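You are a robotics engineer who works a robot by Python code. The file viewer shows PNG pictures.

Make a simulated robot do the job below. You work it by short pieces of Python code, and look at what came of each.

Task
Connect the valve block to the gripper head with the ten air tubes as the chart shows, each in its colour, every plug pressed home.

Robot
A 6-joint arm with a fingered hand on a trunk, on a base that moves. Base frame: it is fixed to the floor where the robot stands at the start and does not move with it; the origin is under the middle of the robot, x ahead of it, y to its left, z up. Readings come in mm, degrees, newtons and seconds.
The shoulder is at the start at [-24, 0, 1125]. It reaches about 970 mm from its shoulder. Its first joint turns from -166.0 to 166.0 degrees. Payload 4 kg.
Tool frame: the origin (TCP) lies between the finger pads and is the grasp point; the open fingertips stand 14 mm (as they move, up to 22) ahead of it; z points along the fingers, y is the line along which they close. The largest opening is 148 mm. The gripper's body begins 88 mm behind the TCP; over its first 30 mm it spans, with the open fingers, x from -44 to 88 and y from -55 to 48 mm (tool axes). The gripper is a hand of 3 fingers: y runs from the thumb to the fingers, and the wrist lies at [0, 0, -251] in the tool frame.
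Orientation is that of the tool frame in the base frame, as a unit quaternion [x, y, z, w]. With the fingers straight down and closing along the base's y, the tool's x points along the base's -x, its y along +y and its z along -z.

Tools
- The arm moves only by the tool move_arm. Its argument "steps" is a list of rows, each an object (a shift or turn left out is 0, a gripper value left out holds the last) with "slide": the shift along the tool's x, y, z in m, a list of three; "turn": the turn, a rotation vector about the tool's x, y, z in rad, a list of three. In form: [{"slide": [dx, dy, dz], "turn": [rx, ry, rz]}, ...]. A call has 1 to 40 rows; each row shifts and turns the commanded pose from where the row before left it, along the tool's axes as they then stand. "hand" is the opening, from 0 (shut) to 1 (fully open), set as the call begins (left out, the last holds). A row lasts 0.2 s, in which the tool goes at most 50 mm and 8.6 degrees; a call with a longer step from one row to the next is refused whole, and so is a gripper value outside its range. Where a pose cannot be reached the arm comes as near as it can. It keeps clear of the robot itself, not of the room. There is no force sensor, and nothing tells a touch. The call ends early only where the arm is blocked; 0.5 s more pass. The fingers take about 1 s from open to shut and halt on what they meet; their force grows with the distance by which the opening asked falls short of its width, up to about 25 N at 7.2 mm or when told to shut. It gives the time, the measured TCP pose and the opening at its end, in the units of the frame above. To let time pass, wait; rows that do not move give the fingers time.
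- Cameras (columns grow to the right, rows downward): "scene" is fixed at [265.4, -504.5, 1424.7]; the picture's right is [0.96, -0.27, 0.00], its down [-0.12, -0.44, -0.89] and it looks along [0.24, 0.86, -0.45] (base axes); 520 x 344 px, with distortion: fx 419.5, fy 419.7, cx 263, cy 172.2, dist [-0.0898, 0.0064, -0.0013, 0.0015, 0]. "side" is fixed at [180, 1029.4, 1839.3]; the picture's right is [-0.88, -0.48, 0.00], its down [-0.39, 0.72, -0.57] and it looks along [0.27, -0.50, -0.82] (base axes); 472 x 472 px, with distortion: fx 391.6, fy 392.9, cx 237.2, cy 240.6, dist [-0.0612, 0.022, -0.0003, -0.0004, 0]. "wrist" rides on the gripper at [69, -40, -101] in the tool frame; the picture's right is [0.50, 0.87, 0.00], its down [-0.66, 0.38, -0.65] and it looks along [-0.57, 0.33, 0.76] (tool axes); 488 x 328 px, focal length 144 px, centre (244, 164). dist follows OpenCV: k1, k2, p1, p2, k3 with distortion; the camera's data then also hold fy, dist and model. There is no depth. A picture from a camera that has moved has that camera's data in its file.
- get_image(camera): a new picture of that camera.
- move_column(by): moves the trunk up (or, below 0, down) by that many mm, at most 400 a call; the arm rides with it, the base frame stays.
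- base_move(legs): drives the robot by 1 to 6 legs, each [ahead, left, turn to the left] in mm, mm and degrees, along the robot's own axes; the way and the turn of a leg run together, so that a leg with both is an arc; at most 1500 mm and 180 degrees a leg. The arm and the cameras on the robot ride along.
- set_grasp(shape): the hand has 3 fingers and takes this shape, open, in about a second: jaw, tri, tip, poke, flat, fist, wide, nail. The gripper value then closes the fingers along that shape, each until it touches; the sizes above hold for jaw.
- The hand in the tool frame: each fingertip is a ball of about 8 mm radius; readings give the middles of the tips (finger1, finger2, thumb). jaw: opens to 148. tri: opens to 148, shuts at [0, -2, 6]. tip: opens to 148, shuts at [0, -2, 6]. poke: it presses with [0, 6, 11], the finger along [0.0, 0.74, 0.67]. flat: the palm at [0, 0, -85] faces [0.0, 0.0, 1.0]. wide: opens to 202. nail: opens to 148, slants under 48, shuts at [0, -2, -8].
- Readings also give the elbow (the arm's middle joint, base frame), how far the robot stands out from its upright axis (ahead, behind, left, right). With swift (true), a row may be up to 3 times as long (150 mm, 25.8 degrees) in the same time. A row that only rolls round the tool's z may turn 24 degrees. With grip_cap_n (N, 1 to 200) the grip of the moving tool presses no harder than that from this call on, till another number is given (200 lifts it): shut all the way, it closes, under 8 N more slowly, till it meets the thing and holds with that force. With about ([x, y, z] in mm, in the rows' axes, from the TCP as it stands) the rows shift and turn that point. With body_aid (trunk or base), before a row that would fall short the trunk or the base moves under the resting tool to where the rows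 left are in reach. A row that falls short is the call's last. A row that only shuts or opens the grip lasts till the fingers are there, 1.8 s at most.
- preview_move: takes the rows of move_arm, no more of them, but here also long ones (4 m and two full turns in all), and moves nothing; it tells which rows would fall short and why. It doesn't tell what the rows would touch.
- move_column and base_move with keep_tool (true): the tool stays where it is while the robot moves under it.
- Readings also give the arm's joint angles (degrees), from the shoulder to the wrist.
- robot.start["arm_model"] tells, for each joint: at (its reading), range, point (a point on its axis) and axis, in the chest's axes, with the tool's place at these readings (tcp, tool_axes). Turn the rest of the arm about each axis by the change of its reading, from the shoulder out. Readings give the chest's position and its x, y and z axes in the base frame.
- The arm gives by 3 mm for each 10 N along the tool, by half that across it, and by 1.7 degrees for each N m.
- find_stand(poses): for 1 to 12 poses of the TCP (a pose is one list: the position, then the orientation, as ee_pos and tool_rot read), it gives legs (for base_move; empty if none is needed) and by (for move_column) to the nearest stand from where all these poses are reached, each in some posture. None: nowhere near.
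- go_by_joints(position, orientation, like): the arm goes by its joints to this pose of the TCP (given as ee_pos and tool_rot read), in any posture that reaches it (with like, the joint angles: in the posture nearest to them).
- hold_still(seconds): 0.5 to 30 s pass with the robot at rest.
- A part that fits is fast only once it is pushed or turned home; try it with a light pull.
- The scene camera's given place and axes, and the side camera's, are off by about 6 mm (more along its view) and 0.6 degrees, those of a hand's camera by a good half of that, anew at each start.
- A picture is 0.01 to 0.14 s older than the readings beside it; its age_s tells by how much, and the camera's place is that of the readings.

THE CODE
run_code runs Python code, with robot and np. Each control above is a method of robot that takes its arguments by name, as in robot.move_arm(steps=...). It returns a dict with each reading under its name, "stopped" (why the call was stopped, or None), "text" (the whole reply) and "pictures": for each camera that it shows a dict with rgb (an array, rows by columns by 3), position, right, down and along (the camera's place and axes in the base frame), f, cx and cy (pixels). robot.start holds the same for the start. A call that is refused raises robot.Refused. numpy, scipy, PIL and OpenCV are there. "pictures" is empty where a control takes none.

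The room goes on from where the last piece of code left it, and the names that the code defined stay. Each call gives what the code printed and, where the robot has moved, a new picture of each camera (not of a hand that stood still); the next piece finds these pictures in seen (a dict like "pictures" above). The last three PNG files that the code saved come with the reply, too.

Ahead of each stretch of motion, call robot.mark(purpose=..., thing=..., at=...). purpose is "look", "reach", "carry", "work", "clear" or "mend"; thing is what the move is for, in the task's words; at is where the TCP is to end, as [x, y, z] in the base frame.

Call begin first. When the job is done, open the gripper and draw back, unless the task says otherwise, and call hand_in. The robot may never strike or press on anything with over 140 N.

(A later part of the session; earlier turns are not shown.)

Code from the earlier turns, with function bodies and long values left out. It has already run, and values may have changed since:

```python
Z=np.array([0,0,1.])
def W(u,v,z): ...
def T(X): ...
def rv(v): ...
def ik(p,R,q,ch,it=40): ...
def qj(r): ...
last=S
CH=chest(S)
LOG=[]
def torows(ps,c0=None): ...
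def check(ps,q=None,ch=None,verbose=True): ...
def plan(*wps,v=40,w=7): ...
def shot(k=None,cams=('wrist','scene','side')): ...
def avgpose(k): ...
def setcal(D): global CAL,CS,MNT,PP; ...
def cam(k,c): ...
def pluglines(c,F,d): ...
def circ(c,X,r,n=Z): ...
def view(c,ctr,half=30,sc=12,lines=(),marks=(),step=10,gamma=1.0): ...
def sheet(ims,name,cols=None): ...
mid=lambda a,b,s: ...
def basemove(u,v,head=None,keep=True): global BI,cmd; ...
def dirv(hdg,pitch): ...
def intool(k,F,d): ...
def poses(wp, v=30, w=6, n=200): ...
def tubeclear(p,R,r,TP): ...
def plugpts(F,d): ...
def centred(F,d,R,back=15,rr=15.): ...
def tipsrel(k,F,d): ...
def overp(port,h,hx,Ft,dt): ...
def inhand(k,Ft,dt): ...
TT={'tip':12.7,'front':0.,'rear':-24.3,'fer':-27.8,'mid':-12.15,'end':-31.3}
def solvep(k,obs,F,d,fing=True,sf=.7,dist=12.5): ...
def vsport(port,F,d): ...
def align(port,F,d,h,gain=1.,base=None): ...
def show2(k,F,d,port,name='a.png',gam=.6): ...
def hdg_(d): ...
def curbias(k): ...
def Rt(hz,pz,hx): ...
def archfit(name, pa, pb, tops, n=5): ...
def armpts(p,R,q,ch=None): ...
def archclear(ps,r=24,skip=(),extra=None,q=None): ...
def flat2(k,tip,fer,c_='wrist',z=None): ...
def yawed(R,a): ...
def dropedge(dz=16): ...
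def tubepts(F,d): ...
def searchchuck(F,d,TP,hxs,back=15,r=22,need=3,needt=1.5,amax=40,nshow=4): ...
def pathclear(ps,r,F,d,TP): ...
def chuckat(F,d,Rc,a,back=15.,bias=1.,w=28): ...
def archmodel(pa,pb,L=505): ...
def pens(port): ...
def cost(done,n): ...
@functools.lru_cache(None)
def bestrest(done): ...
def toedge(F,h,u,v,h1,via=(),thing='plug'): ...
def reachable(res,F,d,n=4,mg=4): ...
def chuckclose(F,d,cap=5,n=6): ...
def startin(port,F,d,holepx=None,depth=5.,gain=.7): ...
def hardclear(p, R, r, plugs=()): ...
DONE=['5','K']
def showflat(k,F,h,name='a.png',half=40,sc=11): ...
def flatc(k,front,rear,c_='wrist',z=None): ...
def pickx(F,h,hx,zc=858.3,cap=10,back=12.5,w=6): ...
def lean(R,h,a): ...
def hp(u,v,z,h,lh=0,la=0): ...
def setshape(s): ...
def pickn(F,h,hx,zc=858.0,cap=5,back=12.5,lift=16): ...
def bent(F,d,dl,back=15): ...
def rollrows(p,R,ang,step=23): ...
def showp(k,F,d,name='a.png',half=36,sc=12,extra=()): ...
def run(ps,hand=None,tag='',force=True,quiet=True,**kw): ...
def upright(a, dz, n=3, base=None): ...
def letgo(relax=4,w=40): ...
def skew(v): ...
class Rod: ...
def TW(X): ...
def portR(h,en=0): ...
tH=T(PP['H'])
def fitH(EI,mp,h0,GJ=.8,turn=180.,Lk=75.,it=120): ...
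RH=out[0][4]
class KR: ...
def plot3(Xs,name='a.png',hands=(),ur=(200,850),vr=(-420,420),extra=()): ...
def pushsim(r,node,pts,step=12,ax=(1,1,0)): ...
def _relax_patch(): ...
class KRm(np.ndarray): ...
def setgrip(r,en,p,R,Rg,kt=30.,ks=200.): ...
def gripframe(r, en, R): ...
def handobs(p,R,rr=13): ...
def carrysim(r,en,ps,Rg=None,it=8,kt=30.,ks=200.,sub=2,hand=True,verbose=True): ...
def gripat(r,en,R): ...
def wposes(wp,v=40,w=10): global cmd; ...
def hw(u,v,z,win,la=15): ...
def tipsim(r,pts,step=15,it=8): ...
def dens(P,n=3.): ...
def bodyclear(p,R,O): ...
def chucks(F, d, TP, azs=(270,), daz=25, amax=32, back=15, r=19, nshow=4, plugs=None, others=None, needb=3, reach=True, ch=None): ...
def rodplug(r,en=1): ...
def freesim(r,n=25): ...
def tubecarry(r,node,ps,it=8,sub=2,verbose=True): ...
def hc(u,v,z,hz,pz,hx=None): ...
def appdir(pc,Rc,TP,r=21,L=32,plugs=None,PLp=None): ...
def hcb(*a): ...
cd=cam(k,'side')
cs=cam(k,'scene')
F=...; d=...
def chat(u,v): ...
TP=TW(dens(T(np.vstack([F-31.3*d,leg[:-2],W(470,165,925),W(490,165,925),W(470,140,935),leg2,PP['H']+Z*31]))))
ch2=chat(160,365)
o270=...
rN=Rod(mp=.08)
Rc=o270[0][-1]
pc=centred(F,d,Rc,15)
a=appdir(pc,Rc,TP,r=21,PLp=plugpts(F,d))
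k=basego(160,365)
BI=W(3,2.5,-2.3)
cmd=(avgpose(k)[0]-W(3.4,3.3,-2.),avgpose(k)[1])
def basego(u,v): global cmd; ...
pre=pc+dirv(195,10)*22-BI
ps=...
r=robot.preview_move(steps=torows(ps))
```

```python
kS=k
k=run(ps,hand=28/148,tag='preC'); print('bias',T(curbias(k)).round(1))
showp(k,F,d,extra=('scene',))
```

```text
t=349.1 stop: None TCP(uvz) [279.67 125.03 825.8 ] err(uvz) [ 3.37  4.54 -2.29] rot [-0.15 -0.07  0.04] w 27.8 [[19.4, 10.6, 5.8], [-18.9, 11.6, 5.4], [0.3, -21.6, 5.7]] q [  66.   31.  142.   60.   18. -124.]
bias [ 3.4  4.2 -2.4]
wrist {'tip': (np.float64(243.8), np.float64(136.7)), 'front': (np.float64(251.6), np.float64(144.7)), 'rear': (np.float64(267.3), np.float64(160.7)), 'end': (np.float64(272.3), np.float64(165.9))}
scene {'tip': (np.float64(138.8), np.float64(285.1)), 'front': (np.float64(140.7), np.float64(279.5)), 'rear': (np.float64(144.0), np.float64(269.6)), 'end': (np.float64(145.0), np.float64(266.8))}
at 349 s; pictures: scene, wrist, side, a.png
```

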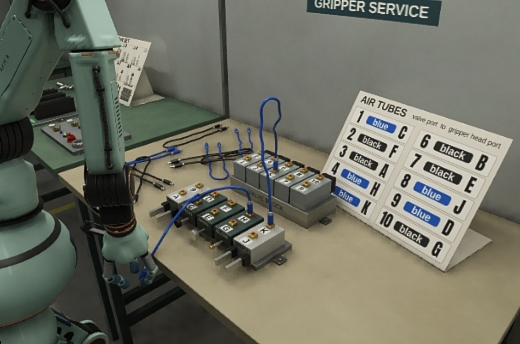

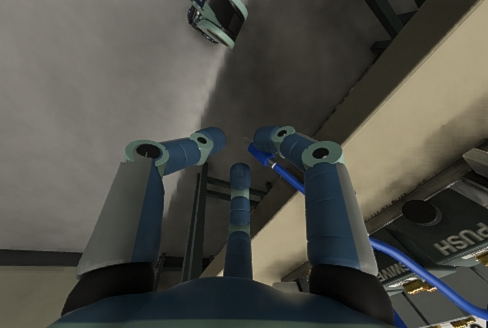

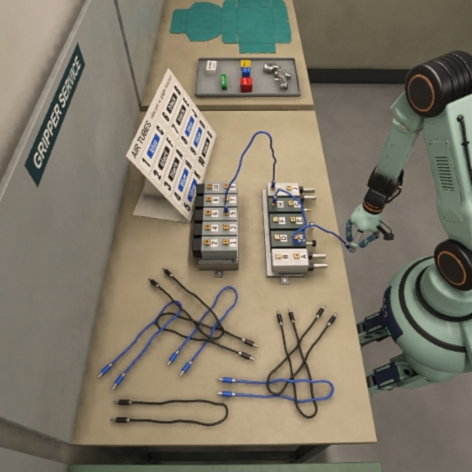

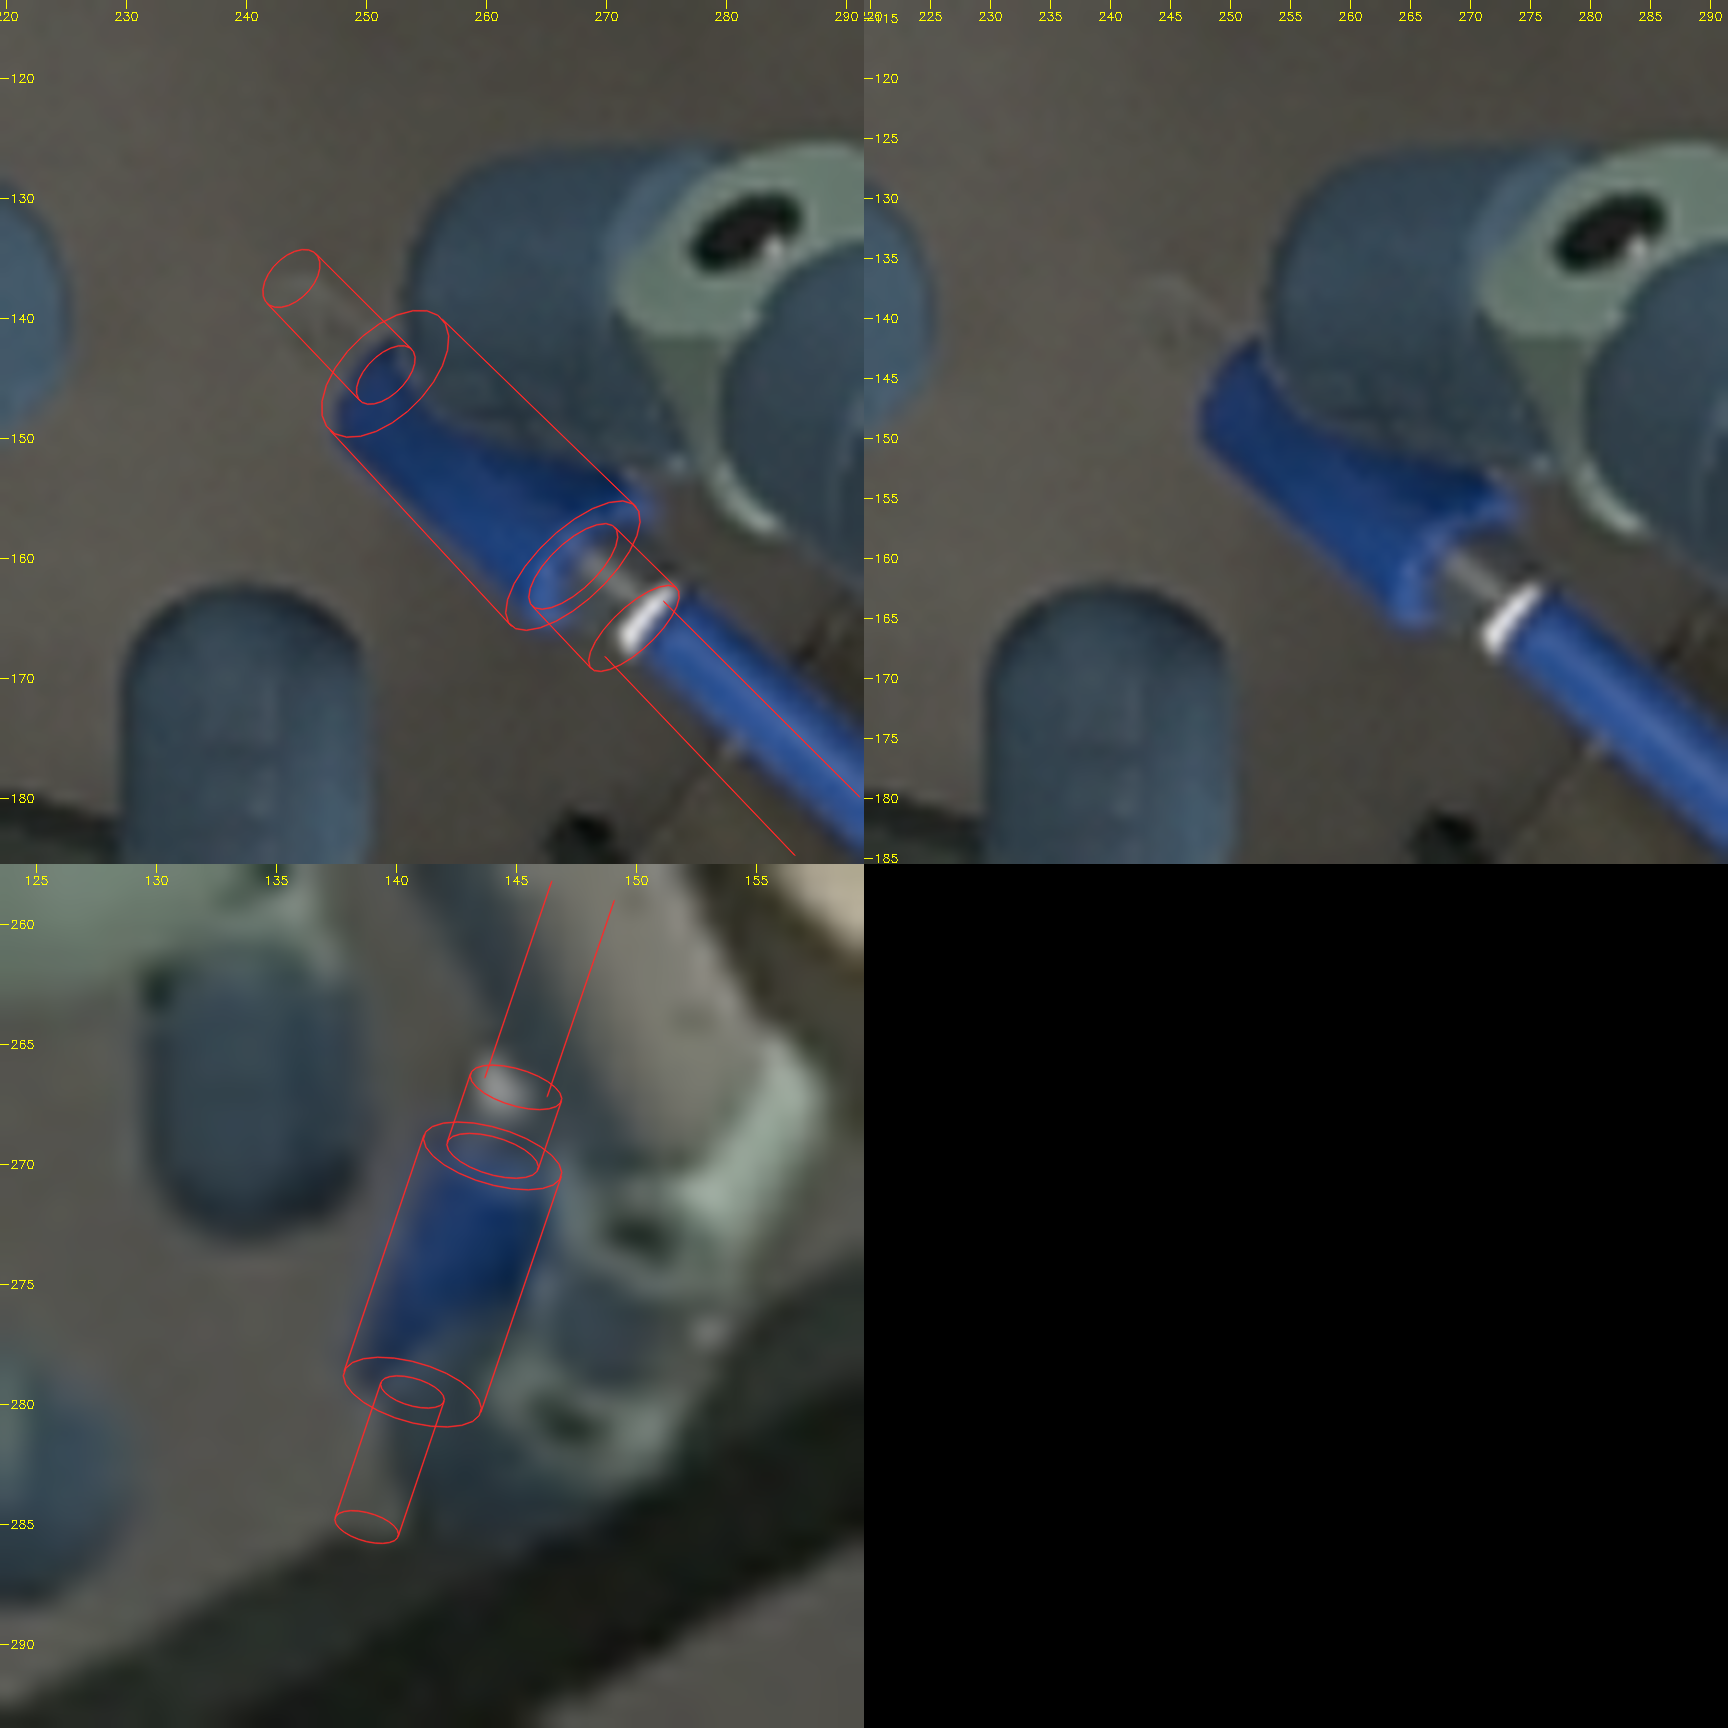

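```python
F,d=solvep(k,[('wrist','tip',(243.8,138.2),1),('wrist','front',(252,145.7)),('wrist','rear',(269,160.5)),('wrist','end',(274.2,165.3)),((kS,'scene'),'front',(140.9,279),.5),((kS,'scene'),'end',(145,266.8),.5)],F,d,fing=False)
print('F',T(F).round(1),hdg_(d),np.degrees(np.arcsin(d[2])),'obl',np.degrees(np.arccos(d@Rc[:,2])))
BI=curbias(k); pc=centred(F,d,Rc,16); print(hardclear(pc,Rc,21,DONE),T(pc-BI-cmd[0]))
rN=Rod(mp=.08); rN.setcurve(np.vstack([tH-[0,0,14],T(TP[::-1])[::3],T(F+14*d)]),np.array([-1.,0,0])); rN.ends[0]=(tH+[0,0,14],portR(180),5000.); rN.obs=RH.obs
tg=T(F-14*d)
def pin(X,G,K): G[-2]+=.1*(X[-2]-T(F-31*d)); K[-2]+=.1*np.eye(3); G[-1]+=.1*(X[-1]-T(F+14*d)); K[-1]+=.1*np.eye(3)
rN.relax(100,extra=pin); print(rN.X()[14].round())
dt2=np.array([-.05,-.34,.94]); dt2/=np.linalg.norm(dt2); Ft2=6*Z+15*dt2+np.array([0,1.3,0])
g=overp('4',13,-62,Ft2,dt2); g=(g[0]+BI,g[1])
wp=[(pc,Rc),hc(296,126,870,100,-84,86),hc(325,140,950,140,-74,62),hc(410,195,1005,100,-74,22),hc(530,225,1025,60,-80,-18),hc(660,190,1025,210,-84,-48),(g[0]+W(-12,6,14),g[1]),g]
ps=wposes(wp,v=38,w=7.8); r1,Xs,lg_=carrysim(rN,1,ps)
print(archclear(ps,13,q=np.array([63,32,140,61,19,-121.]))); check(ps,q=np.array([63,32,140,61,19,-121.]))
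ii=np.linspace(0,len(ps)-1,6).astype(int); plot3([Xs[i] for i in ii],hands=[ps[i] for i in ii]);
```

```text
res [-0.2 -0.1  0.1 -0.2 -0.4 -0.   0.1  0.   0.2  0.5  0.3 -1.2]
F [295.4 128.7 802.8] 185.15833035873703 -59.57784732885579 obl 38.01018806991612
3.7093804242226387 [21.97  4.51 -2.6 ]
[ 385.  160. 1061.]
obl [15 15 15 15 15 15 14 14 14 14 14 13 14 14 15 14 14 16 16 17 18 20 21 23 23 23]
az  [267 271 273 269 260 251 245 244 244 245 245 246 246 246 246 250 255 252 256 261 265 269 273 277 281 282]
spin [ 0  0  0 -1 -1 -1 -1 -1 -2 -2 -2 -2 -3 -3 -3 -3 -3 -3 -3 -4 -4 -3 -3 -3 -3 -3]
[231, 226, 212, 192, 171, 155, 146, 144, 144, 145, 146, 144, 144, 145, 146, 145, 134, 115, 93, 72, 55, 47, 45, 45, 49, 52]
rows 26 ik True margin 6 maxdq 31 min|j5| 18 clear 3 table:fing q [ 14.  55.  40. -14.  91. 139.]
at 349 s; pictures: a.png
```

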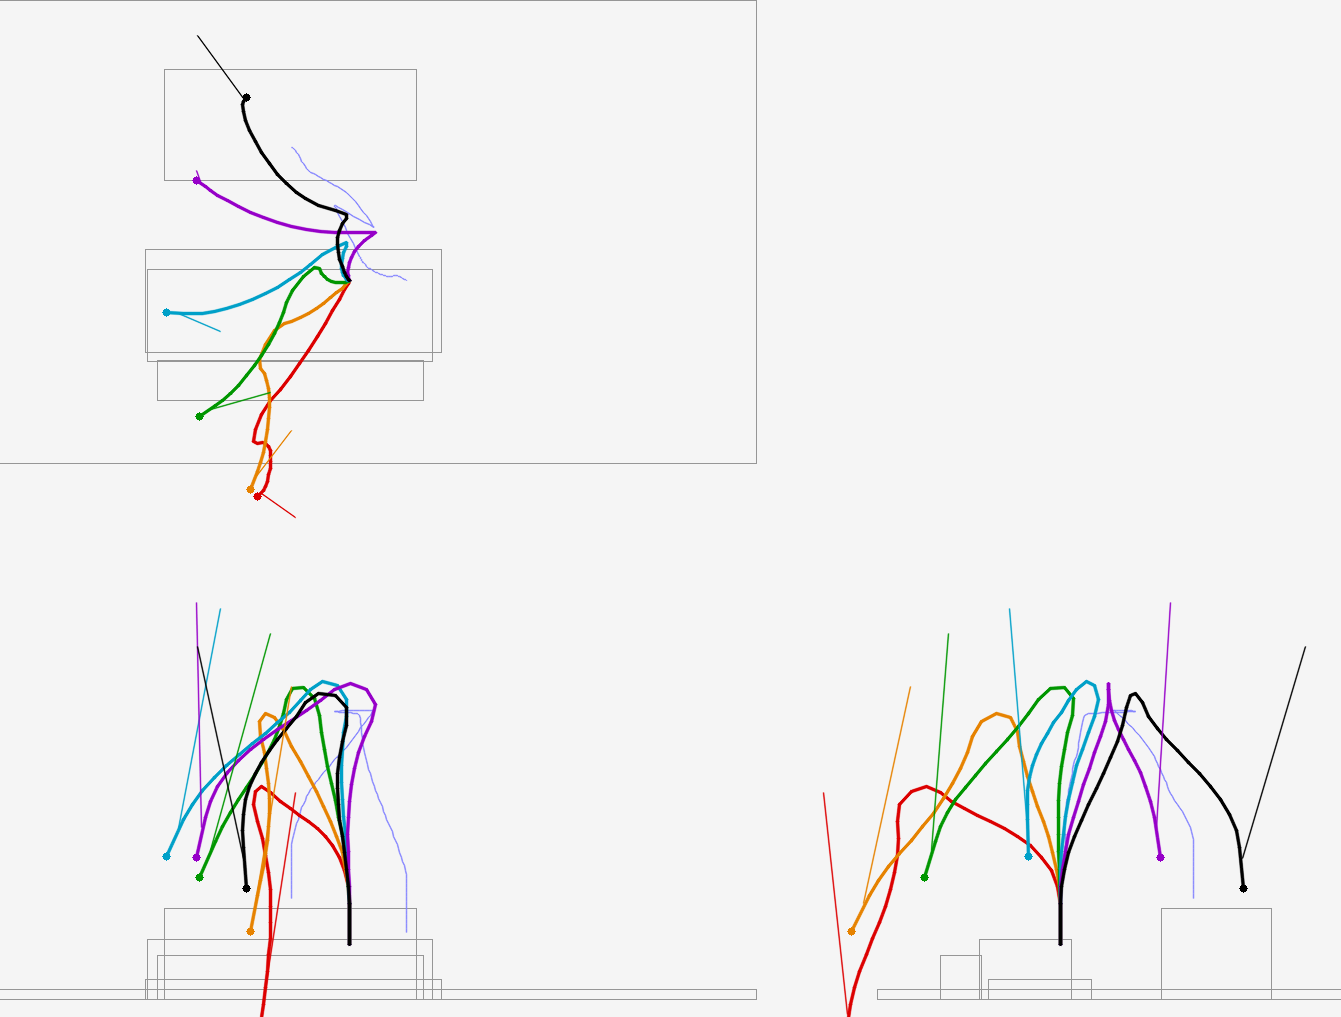

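```python
robot.mark(purpose='reach',thing='free plug of blue tube 4-H',at=[float(x) for x in pc])
k=run(plan((pc-BI+W(-.8,0,0),Rc),v=8),tag='atC'); kA=k; tipsrel(k,F,d)
k=run([cmd]*3,hand=0,tag='chuck',grip_cap_n=4); tipsrel(k,F,d)
sheet([view(cam(kk,'wrist'),(242,152),30,13,gamma=.6,step=5) for kk in (kA,k)],'a.png',2)
```

```text
t=350.6 stop: None TCP(uvz) [302.82 128.9  823.4 ] err(uvz) [ 5.35  3.9  -2.08] rot [-0.15 -0.07  0.04] w 27.8 [[19.4, 10.6, 5.8], [-18.9, 11.6, 5.4], [0.3, -21.6, 5.7]] q [  62.   31.  141.   61.   18. -121.]
tips: dist to axis [19.5 21.5 18.4] along [-26.1 -20.   -3.8]
t=352.1 stop: None TCP(uvz) [302.77 128.81 823.3 ] err(uvz) [ 5.3   3.81 -2.18] rot [-0.24 -0.11 -0.22] w 11.9 [[13.3, 7.5, 5.8], [-11.5, 5.8, 6.5], [-0.3, -11.9, 4.4]] q [  62.   31.  141.   61.   18. -121.]
tips: dist to axis [13.3 12.6 11.2] along [-23.2 -17.  -10.4]
at 352 s; pictures: scene, wrist, side, a.png
```

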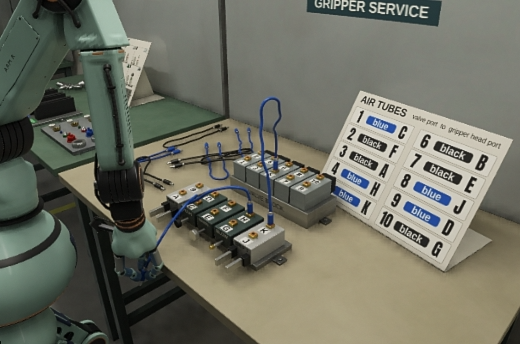

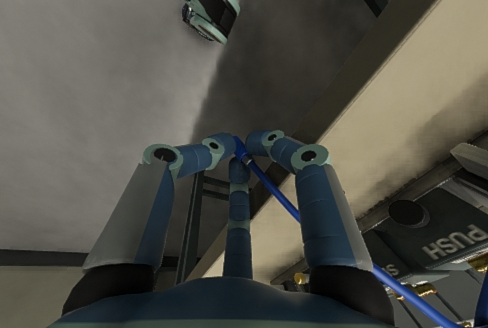

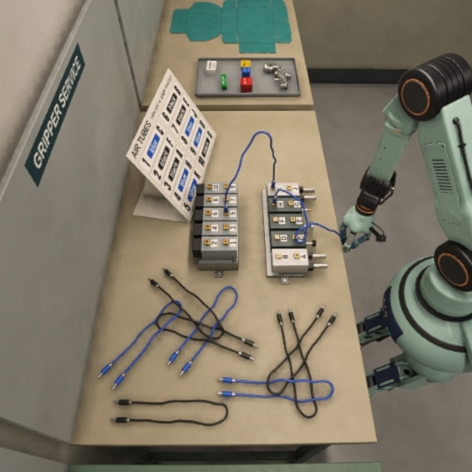

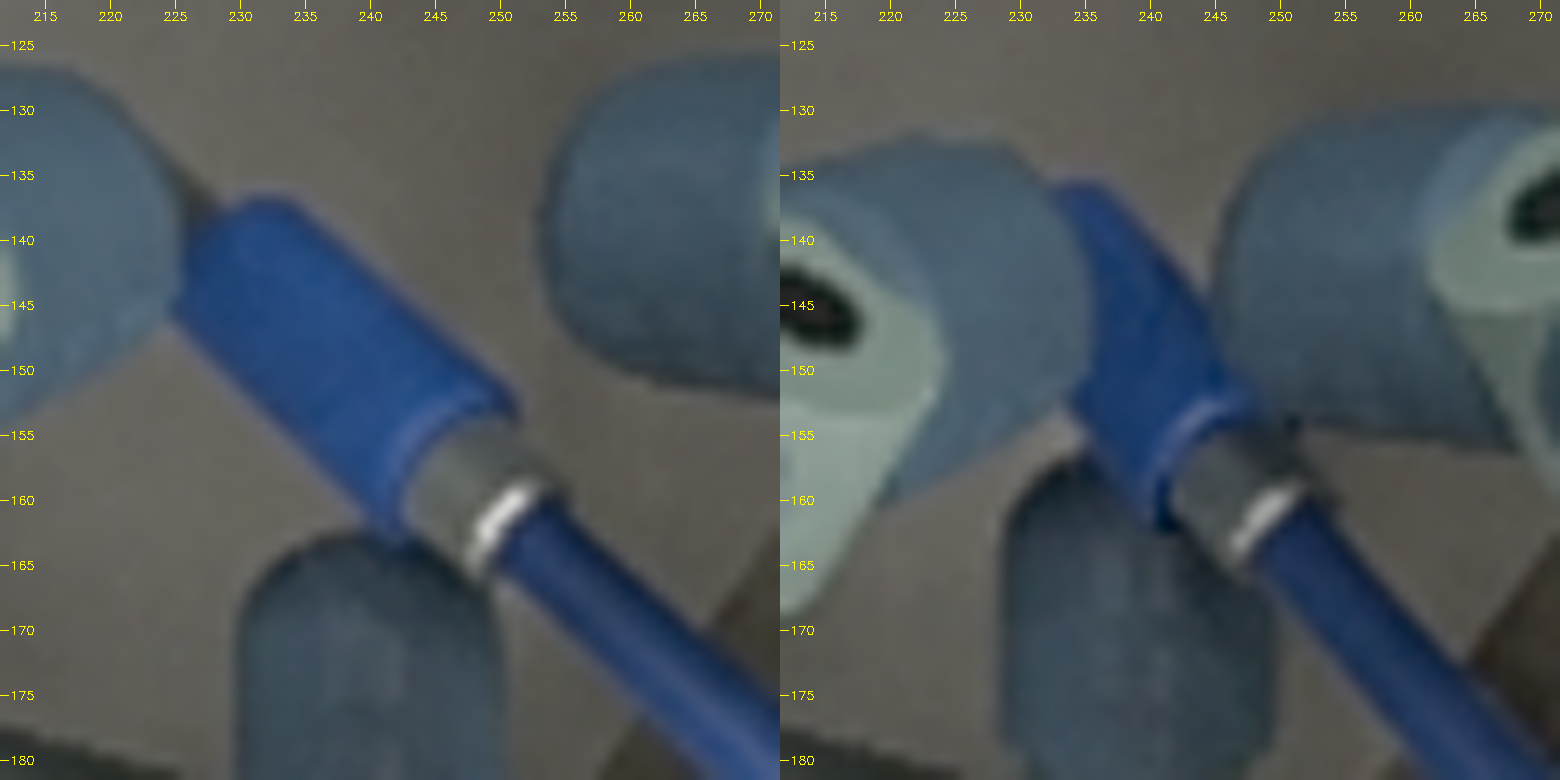

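```python
BI=W(3.5,3,-2.3)
dt2=np.array([-.05,-.34,.94]); dt2/=np.linalg.norm(dt2); Ft2=6*Z+17*dt2+np.array([0,1.3,0])
g=overp('4',13,-62,Ft2,dt2)
wp=[hcb(288,128,838,130,-84,88),hcb(285,129,885,168,-66,80),hcb(330,148,955,145,-62,56),hcb(415,198,1008,105,-67,20),hcb(535,228,1028,62,-77,-18),hcb(660,192,1028,210,-85,-48),(g[0]+W(-12,6,14),g[1]),g]
ps=poses(wp,v=40,w=8); print([int(hardclear(p+BI,R,13,DONE)) for p,R in ps],archclear(ps,13)); ok=check(ps)
assert ok[0] and ok[1]<25
robot.mark(purpose='carry',thing='blue tube 4-H, plug to port 4',at=[float(x) for x in g[0]])
k=run(ps,tag='hover4',grip_cap_n=4.5); print('bias',T(curbias(k)).round(1))
def pr(k,F,d,port,cs_=('wrist','scene')):
    for c_ in cs_: print(c_,{n:tuple(cam(k,c_).proj(F+TT[n]*d).round(1).tolist()) for n in ('tip','front','rear','end')},'hole',cam(k,c_).proj(PP[port]).round(1))
F,d=inhand(k,Ft2,dt2); show2(k,F,d,'4'); pr(k,F,d,'4')
```

```text
[12, 21, 25, 31, 47, 61, 76, 87, 90, 92, 92, 92, 94, 94, 96, 99, 102, 104, 104, 91, 81, 72, 67, 63, 51, 38, 30] [228, 209, 183, 157, 136, 121, 107, 97, 96, 101, 109, 116, 120, 123, 129, 136, 138, 130, 110, 90, 71, 55, 47, 44, 42, 45, 48]
rows 27 ik True margin 6 maxdq 35 min|j5| 16 clear 12 table:fing q [ 15.  54.  41. -14.  91. 139.]
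Traceback (most recent call last):
  File "code228", line 6, in <module>
    assert ok[0] and ok[1]<25
           ^^^^^^^^^^^^^^^^^^
AssertionError
at 352 s; pictures: none, as the robot has not moved
```

```python
def qseq(ps,q=None,ch=None,show_=True):
    q=qj(last) if q is None else q; o=[]
    for p,R in ps: q,_=ik(p,R,q,ch or CH); o.append(q)
    o=np.array(o)
    if show_:
        for j in (2,3,4,5): print('j%d'%(j+1),o[:,j].round().astype(int).tolist())
    return o
qseq(ps);
```

```text
j3 [141, 141, 139, 135, 132, 128, 125, 122, 121, 120, 121, 121, 121, 121, 121, 120, 119, 116, 111, 105, 97, 88, 78, 68, 53, 44, 41]
j4 [48, 18, -4, -12, -12, -7, -3, 0, 3, 7, 12, 16, 19, 22, 24, 25, 24, 21, 17, 11, 6, 1, -4, -9, -13, -14, -14]
j5 [17, 16, 23, 32, 42, 50, 56, 61, 64, 65, 66, 65, 64, 62, 60, 56, 53, 51, 51, 53, 57, 63, 69, 77, 86, 90, 91]
j6 [-107, -72, -45, -31, -26, -24, -19, -13, -7, -1, 4, 10, 16, 24, 32, 42, 54, 66, 80, 93, 105, 116, 126, 133, 139, 139, 139]
at 352 s; pictures: none, as the robot has not moved
```

```python
def smoothq(ps,mx=19):
    o=qseq(ps,show_=False); q0=qj(last); out=[]; prev=cmd
    for (p,R),q in zip(ps,o):
        n=int(np.ceil(np.abs(q-q0).max()/mx)) or 1
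        out+=[(prev[0]+(p-prev[0])*t,mid(prev[1],R,t)) for t in np.arange(1,n)/n]+[(p,R)]; prev=(p,R); q0=q
    return out
def pr(k,F,d,port,cs_=('wrist','scene')):
    for c_ in cs_: print(c_,{n:tuple(cam(k,c_).proj(F+TT[n]*d).round(1).tolist()) for n in ('tip','front','rear','end')},'hole',cam(k,c_).proj(PP[port]).round(1))
ps=smoothq(ps)
robot.mark(purpose='carry',thing='blue tube 4-H, plug to port 4',at=[float(x) for x in g[0]])
k=run(ps,tag='hover4',grip_cap_n=4.5,quiet=False); print('bias',T(curbias(k)).round(1))
F,d=inhand(k,Ft2,dt2); show2(k,F,d,'4'); pr(k,F,d,'4')
```

```text
rows 29 ik True margin 6 maxdq 18 min|j5| 16 clear 12 table:fing q [ 15.  54.  41. -14.  91. 139.]
t=358.3 stop: None TCP(uvz) [742.5 149.8 998. ] err(uvz) [ 4.93  3.1  -2.92] rot [ 0.2  -0.07  0.01] w 12.8 [[13.1, 8.4, 4.8], [-10.8, 6.6, 5.3], [-0.3, -11.9, 4.4]] q [ 14.  54.  40. -13.  91. 139.]
bias [ 4.1  2.9 -2.8]
wrist {'tip': (231.7, 132.1), 'front': (235.6, 140.6), 'rear': (243.7, 158.3), 'end': (246.4, 164.2)} hole [228.9 125.8]
scene {'tip': (274.6, 152.5), 'front': (274.7, 147.8), 'rear': (274.8, 139.4), 'end': (274.8, 136.9)} hole [274.4 156.8]
at 358 s; pictures: scene, wrist, side, a.png
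```

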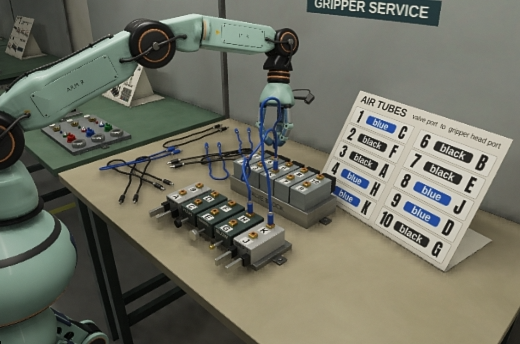

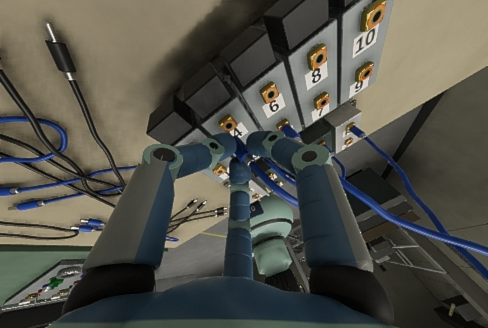

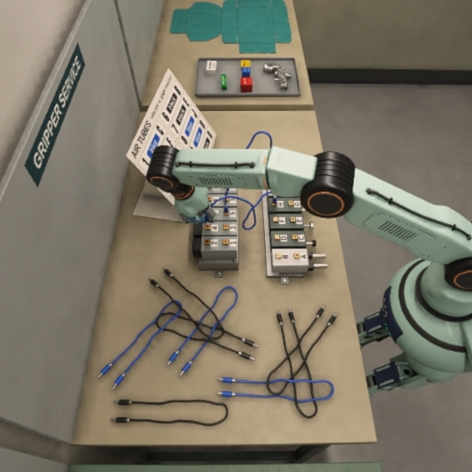

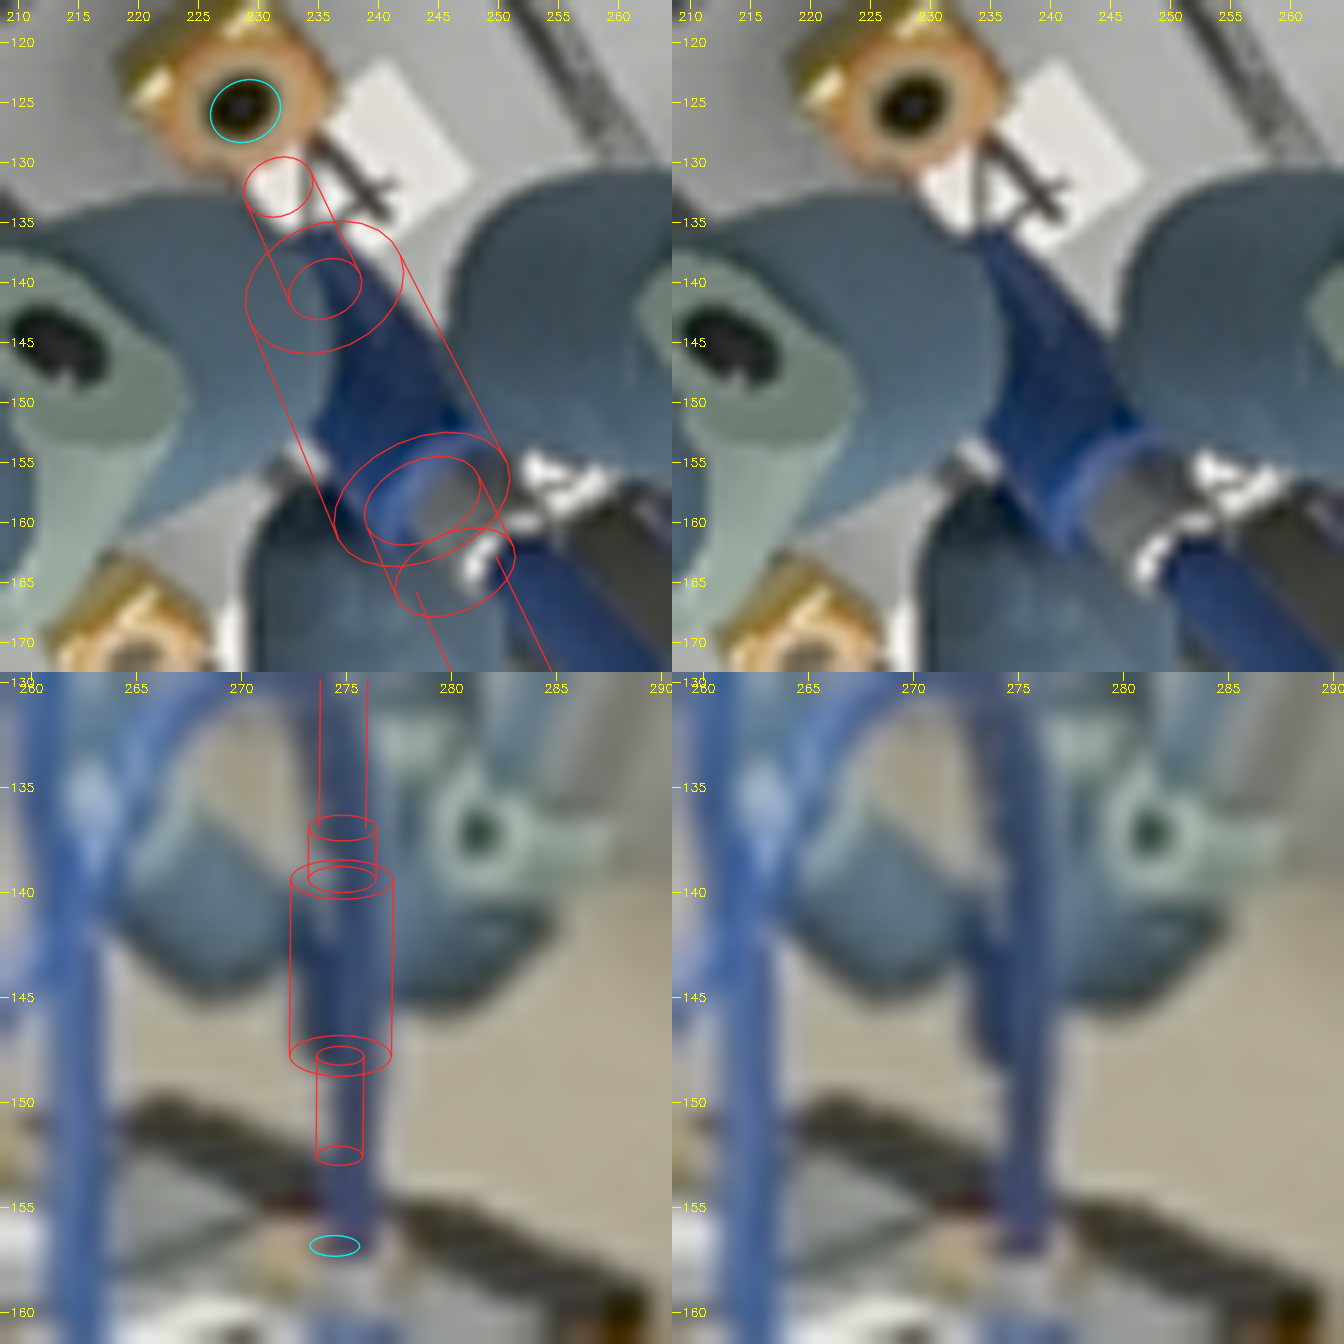

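```python
F,d=solvep(k,[('wrist','front',(232.3,141.3),.8),('wrist','rear',(245.3,157.4)),('wrist','end',(250.8,163.3)),('scene','front',(274.6,147.6),.6)],F,d)
Ft,dt=intool(k,F,d); vsport('4',F,d); tipsrel(k,F,d)
cw=cam(k,'wrist'); cd=cam(k,'side')
sheet([view(cw,(240,146),24,18,pluglines(cw,F,d),gamma=.55,step=5),view(cw,(240,146),24,18,gamma=.55,step=5),view(cd,cd.proj(F),16,27,pluglines(cd,F,d),step=5),view(cam(k,'scene'),(255,150),72,6)],'a.png',2)
```

```text
res [ 0.1 -0.3  1.2  0.3 -0.8 -0.7 -0.  -0.8  0.6 -0.4 -0.2  0. ]
in tool F [-1.99 -7.23 20.46] d [-0.14 -0.52  0.84] a' 58 az -105
tip end - port (uvz) [ 4.7  4.9 13.3] tilt uv deg [ 7.5 10.3]
tips: dist to axis [13.  12.2 12.4] along [-23.4 -18.7 -11.4]
at 358 s; pictures: a.png
```

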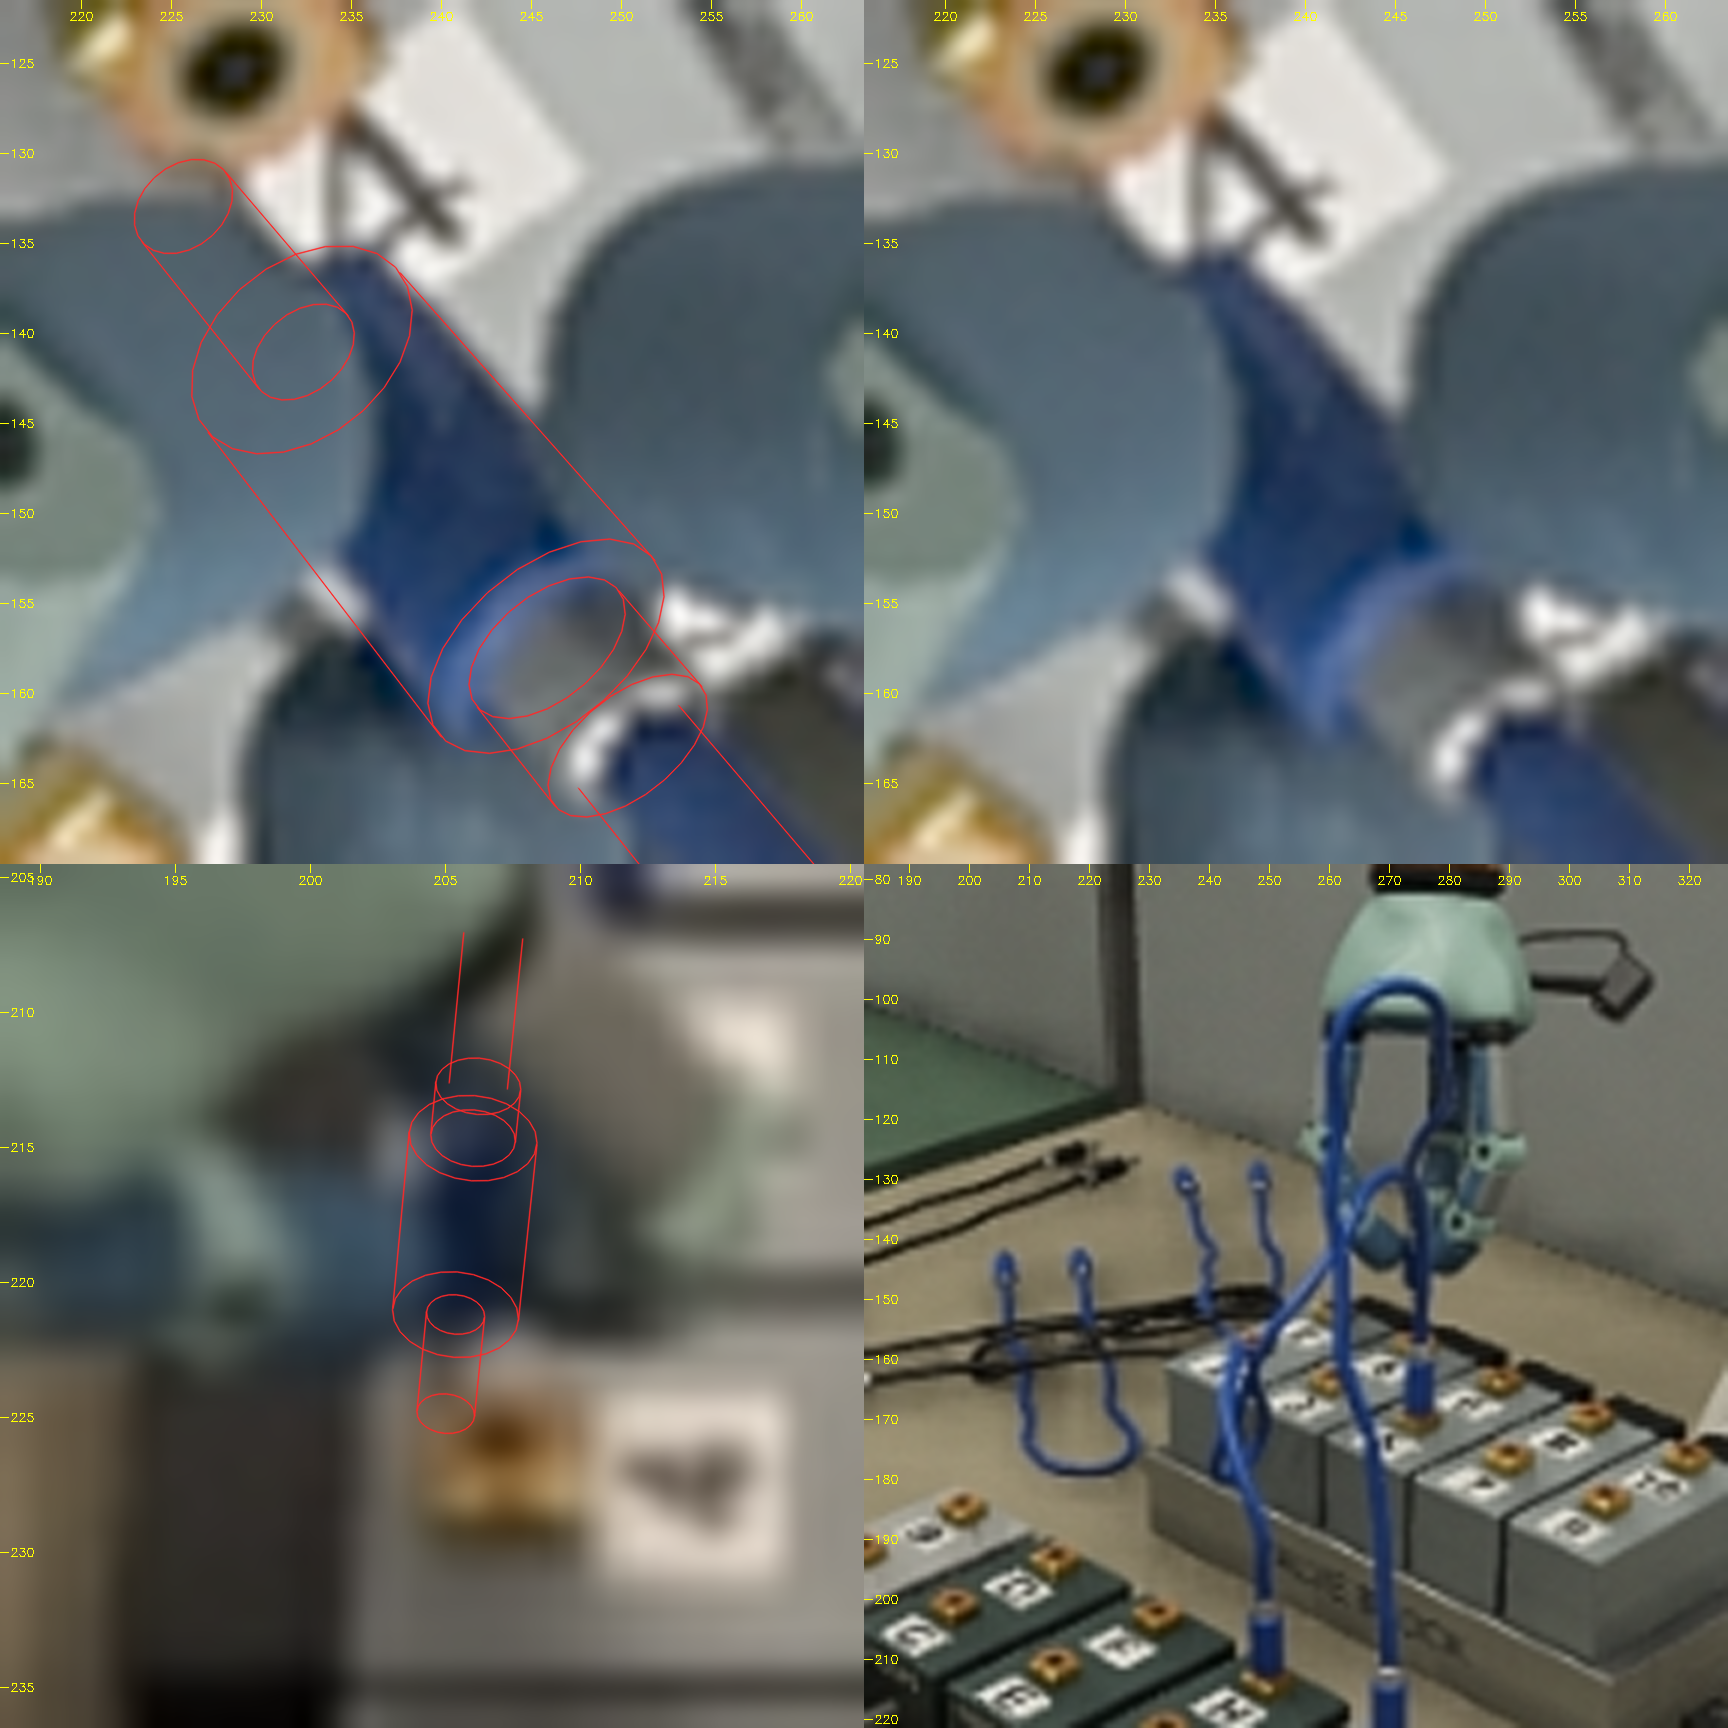

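```python
g=align('4',F,d,3.,.75); ps=plan(g,v=7,w=3.5); ok=check(ps); print(hardclear(g[0]+BI-Z*17,g[1],13,DONE))
assert ok[0] and ok[3][2]>12
robot.mark(purpose='carry',thing='blue tube 4-H, plug to port 4',at=[float(x) for x in g[0]])
k=run(ps,tag='align4'); BI0=curbias(k); print('bias',T(BI0).round(1))
def show3(k,F,d,port,second='side',name='a.png'):
    cw=cam(k,'wrist'); c2=cam(k,second); c0=cw.proj(F-d*6); ims=[]
    for cc,h,s_ in ((cw,24,15),(c2,12,30)):
        L=pluglines(cc,F,d)+[(circ(cc,PP[port],3.2),(0,255,255))]; ims+=[view(cc,cc.proj(F-d*4),h,s_,L,gamma=.55 if cc is cw else .7,step=5),view(cc,cc.proj(F-d*4),h,s_,gamma=.55 if cc is cw else .7,step=5)]
    sheet(ims,name,2); pr(k,F,d,port,('wrist',second))
F,d=inhand(k,Ft,dt); vsport('4',F,d); show3(k,F,d,'4')
```

```text
rows 5 ik True margin 18 maxdq 2 min|j5| 91 clear 41 valve:fing q [ 12.  59.  34. -22.  97. 141.]
3.0004643671609603
t=359.6 stop: None TCP(uvz) [741.07 150.94 989.6 ] err(uvz) [ 4.36  3.97 -1.85] rot [ 0.16  0.17 -0.12] w 12.8 [[13.1, 8.4, 4.8], [-10.8, 6.6, 5.3], [-0.3, -11.9, 4.4]] q [ 11.  61.  30. -22.  99. 141.]
bias [ 4.2  3.9 -2.2]
tip end - port (uvz) [0.2 1.5 4.3] tilt uv deg [1.7 2.7]
wrist {'tip': (225.7, 133.0), 'front': (232.3, 141.1), 'rear': (245.9, 157.5), 'end': (250.4, 163.0)} hole [225.2 129.8]
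side {'tip': (206.8, 225.7), 'front': (206.6, 222.6), 'rear': (206.3, 216.9), 'end': (206.3, 215.2)} hole [207.  226.2]
at 360 s; pictures: scene, wrist, side, a.png
```

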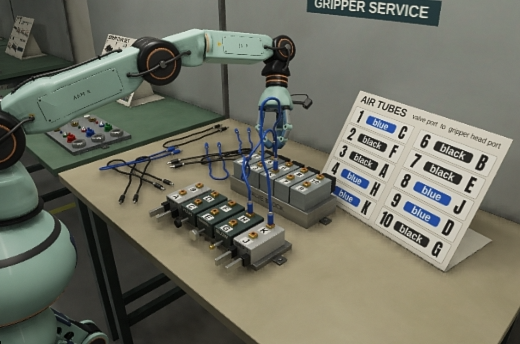

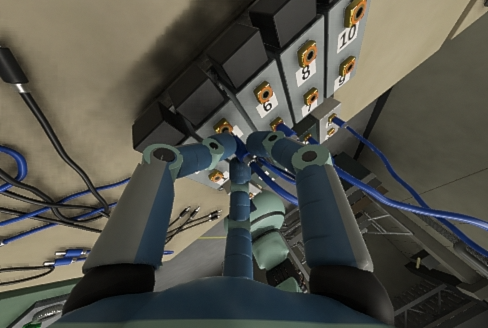

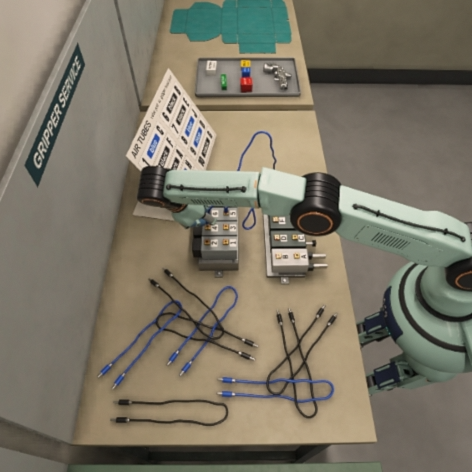

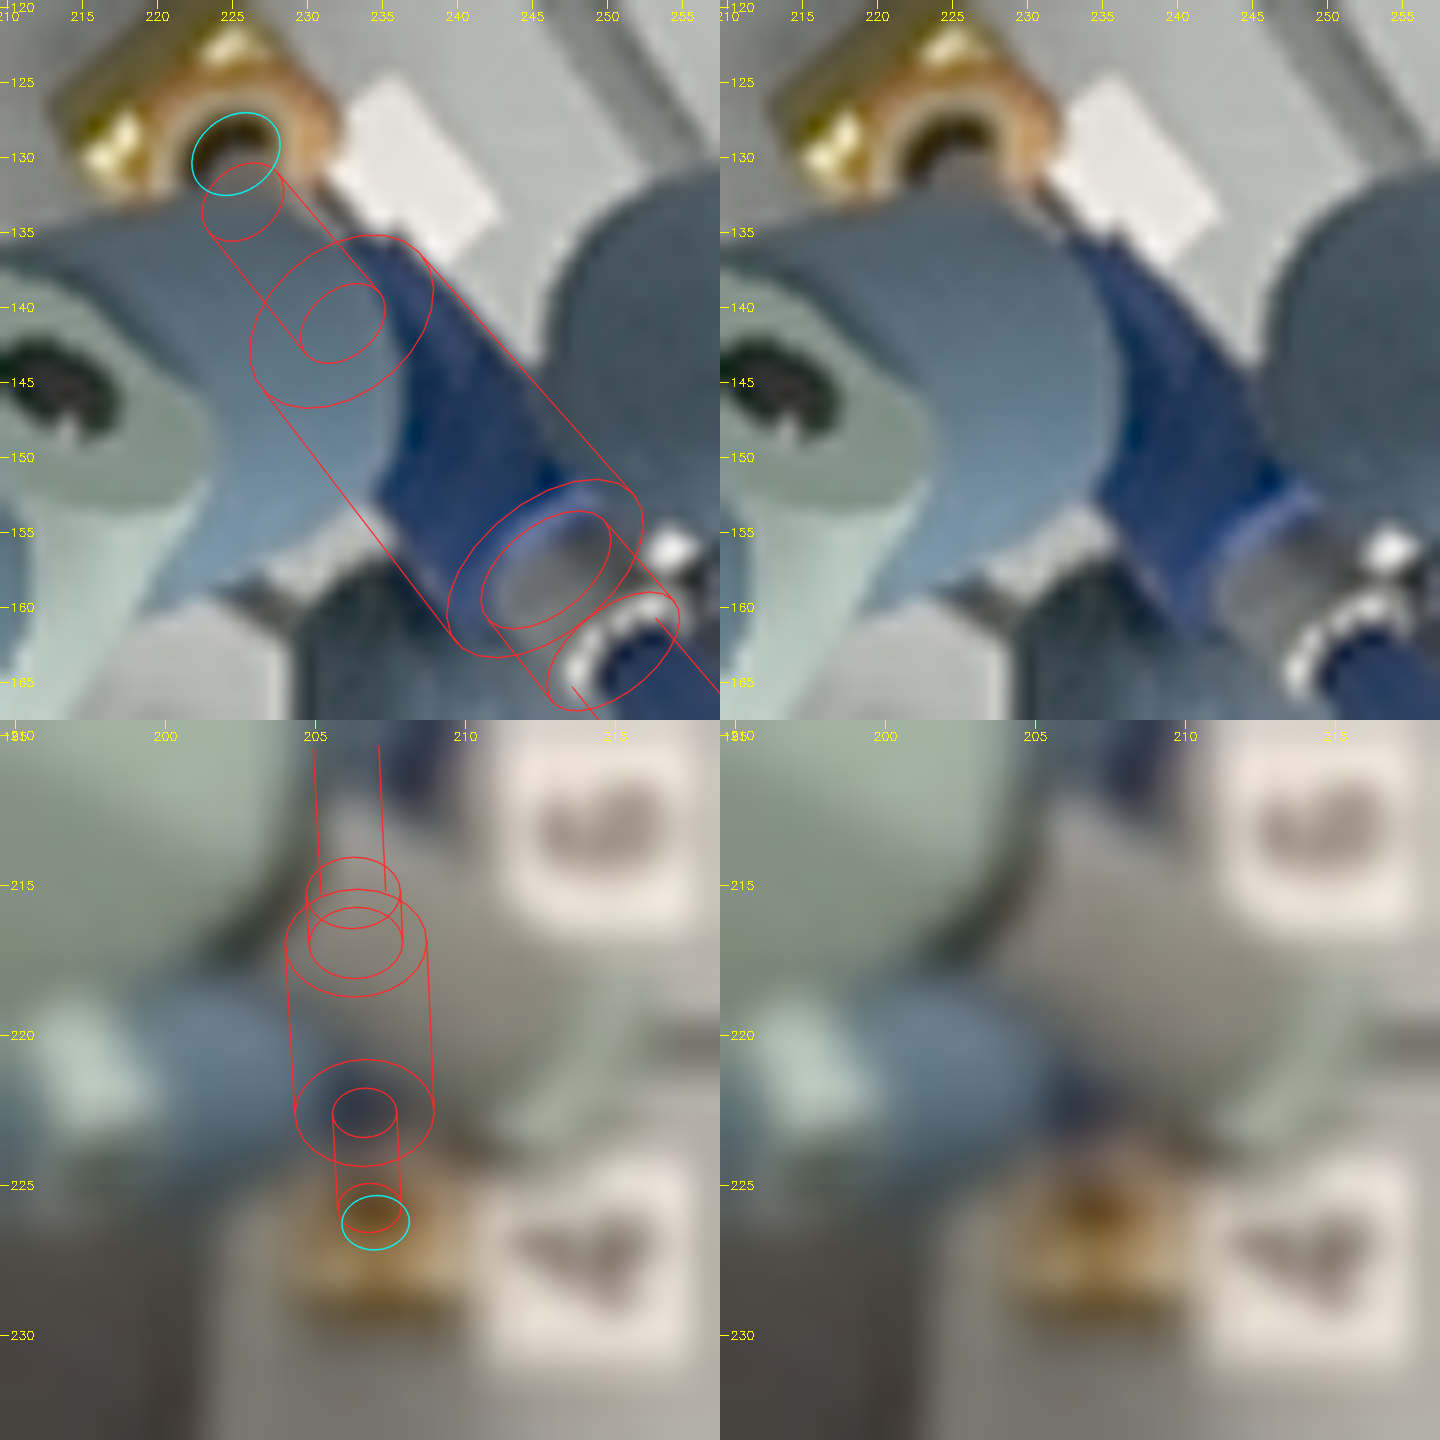

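```python
F,d=solvep(k,[('wrist','tip',(225.4,132.2),.4),('wrist','front',(232,141),.8),('wrist','rear',(245.8,157.4)),('wrist','end',(250.7,163.1))],F,d)
Ft,dt=intool(k,F,d); vsport('4',F,d)
def start2(port,F,d,holepx=None,depth=3.,h1=1.2):
    dp=0 if holepx is None else .7*(cam(len(LOG)-1,'wrist').onz(np.array(holepx,float),PP[port][2])-PP[port])
    p,R=align(port,F,d,h1,0.); p=p+dp; print('shift',T(p-cmd[0]).round(1))
    k=run([(p+Z*.8,R),(p,R)]+[(p-Z*t,R) for t in np.linspace(0,h1+depth,4)[1:]],tag='ins'+port); print('give',T(curbias(k)-BI0).round(1))
    F,d=inhand(k,Ft,dt); vsport(port,F,d); return k,F,d
robot.mark(purpose='work',thing='blue tube 4-H, plug into port 4',at=[float(x) for x in cmd[0]-Z*20])
k,F,d=start2('4',F,d,(224.9,129.8)); show3(k,F,d,'4')
```

```text
res [-0.   0.1  0.3 -0.5  0.5  0.1 -0.2 -0.2  0.5 -0.2 -0.3 -0. ]
in tool F [-1.54 -7.59 20.37] d [-0.13 -0.54  0.84] a' 57 az -103
tip end - port (uvz) [1.2 1.2 4.3] tilt uv deg [3.2 2.4]
shift [-1.  -1.  -3.1]
t=360.9 stop: None TCP(uvz) [740.01 151.08 982.3 ] err(uvz) [ 4.28  5.12 -1.88] rot [ 0.16  0.17 -0.12] w 12.5 [[13.4, 6.4, 5.4], [-11.3, 5.9, 5.4], [-0.3, -11.9, 4.4]] q [ 11.  61.  32. -22.  98. 142.]
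give [-0.2  0.9  0.4]
tip end - port (uvz) [-0.   1.1 -2.6] tilt uv deg [3.2 2.4]
wrist {'tip': (225.4, 132.3), 'front': (232.2, 140.6), 'rear': (246.1, 157.4), 'end': (250.6, 163.0)} hole [227.2 133. ]
side {'tip': (207.1, 227.1), 'front': (207.0, 224.0), 'rear': (207.0, 218.4), 'end': (207.0, 216.7)} hole [207.  226.2]
at 361 s; pictures: scene, wrist, side, a.png
```

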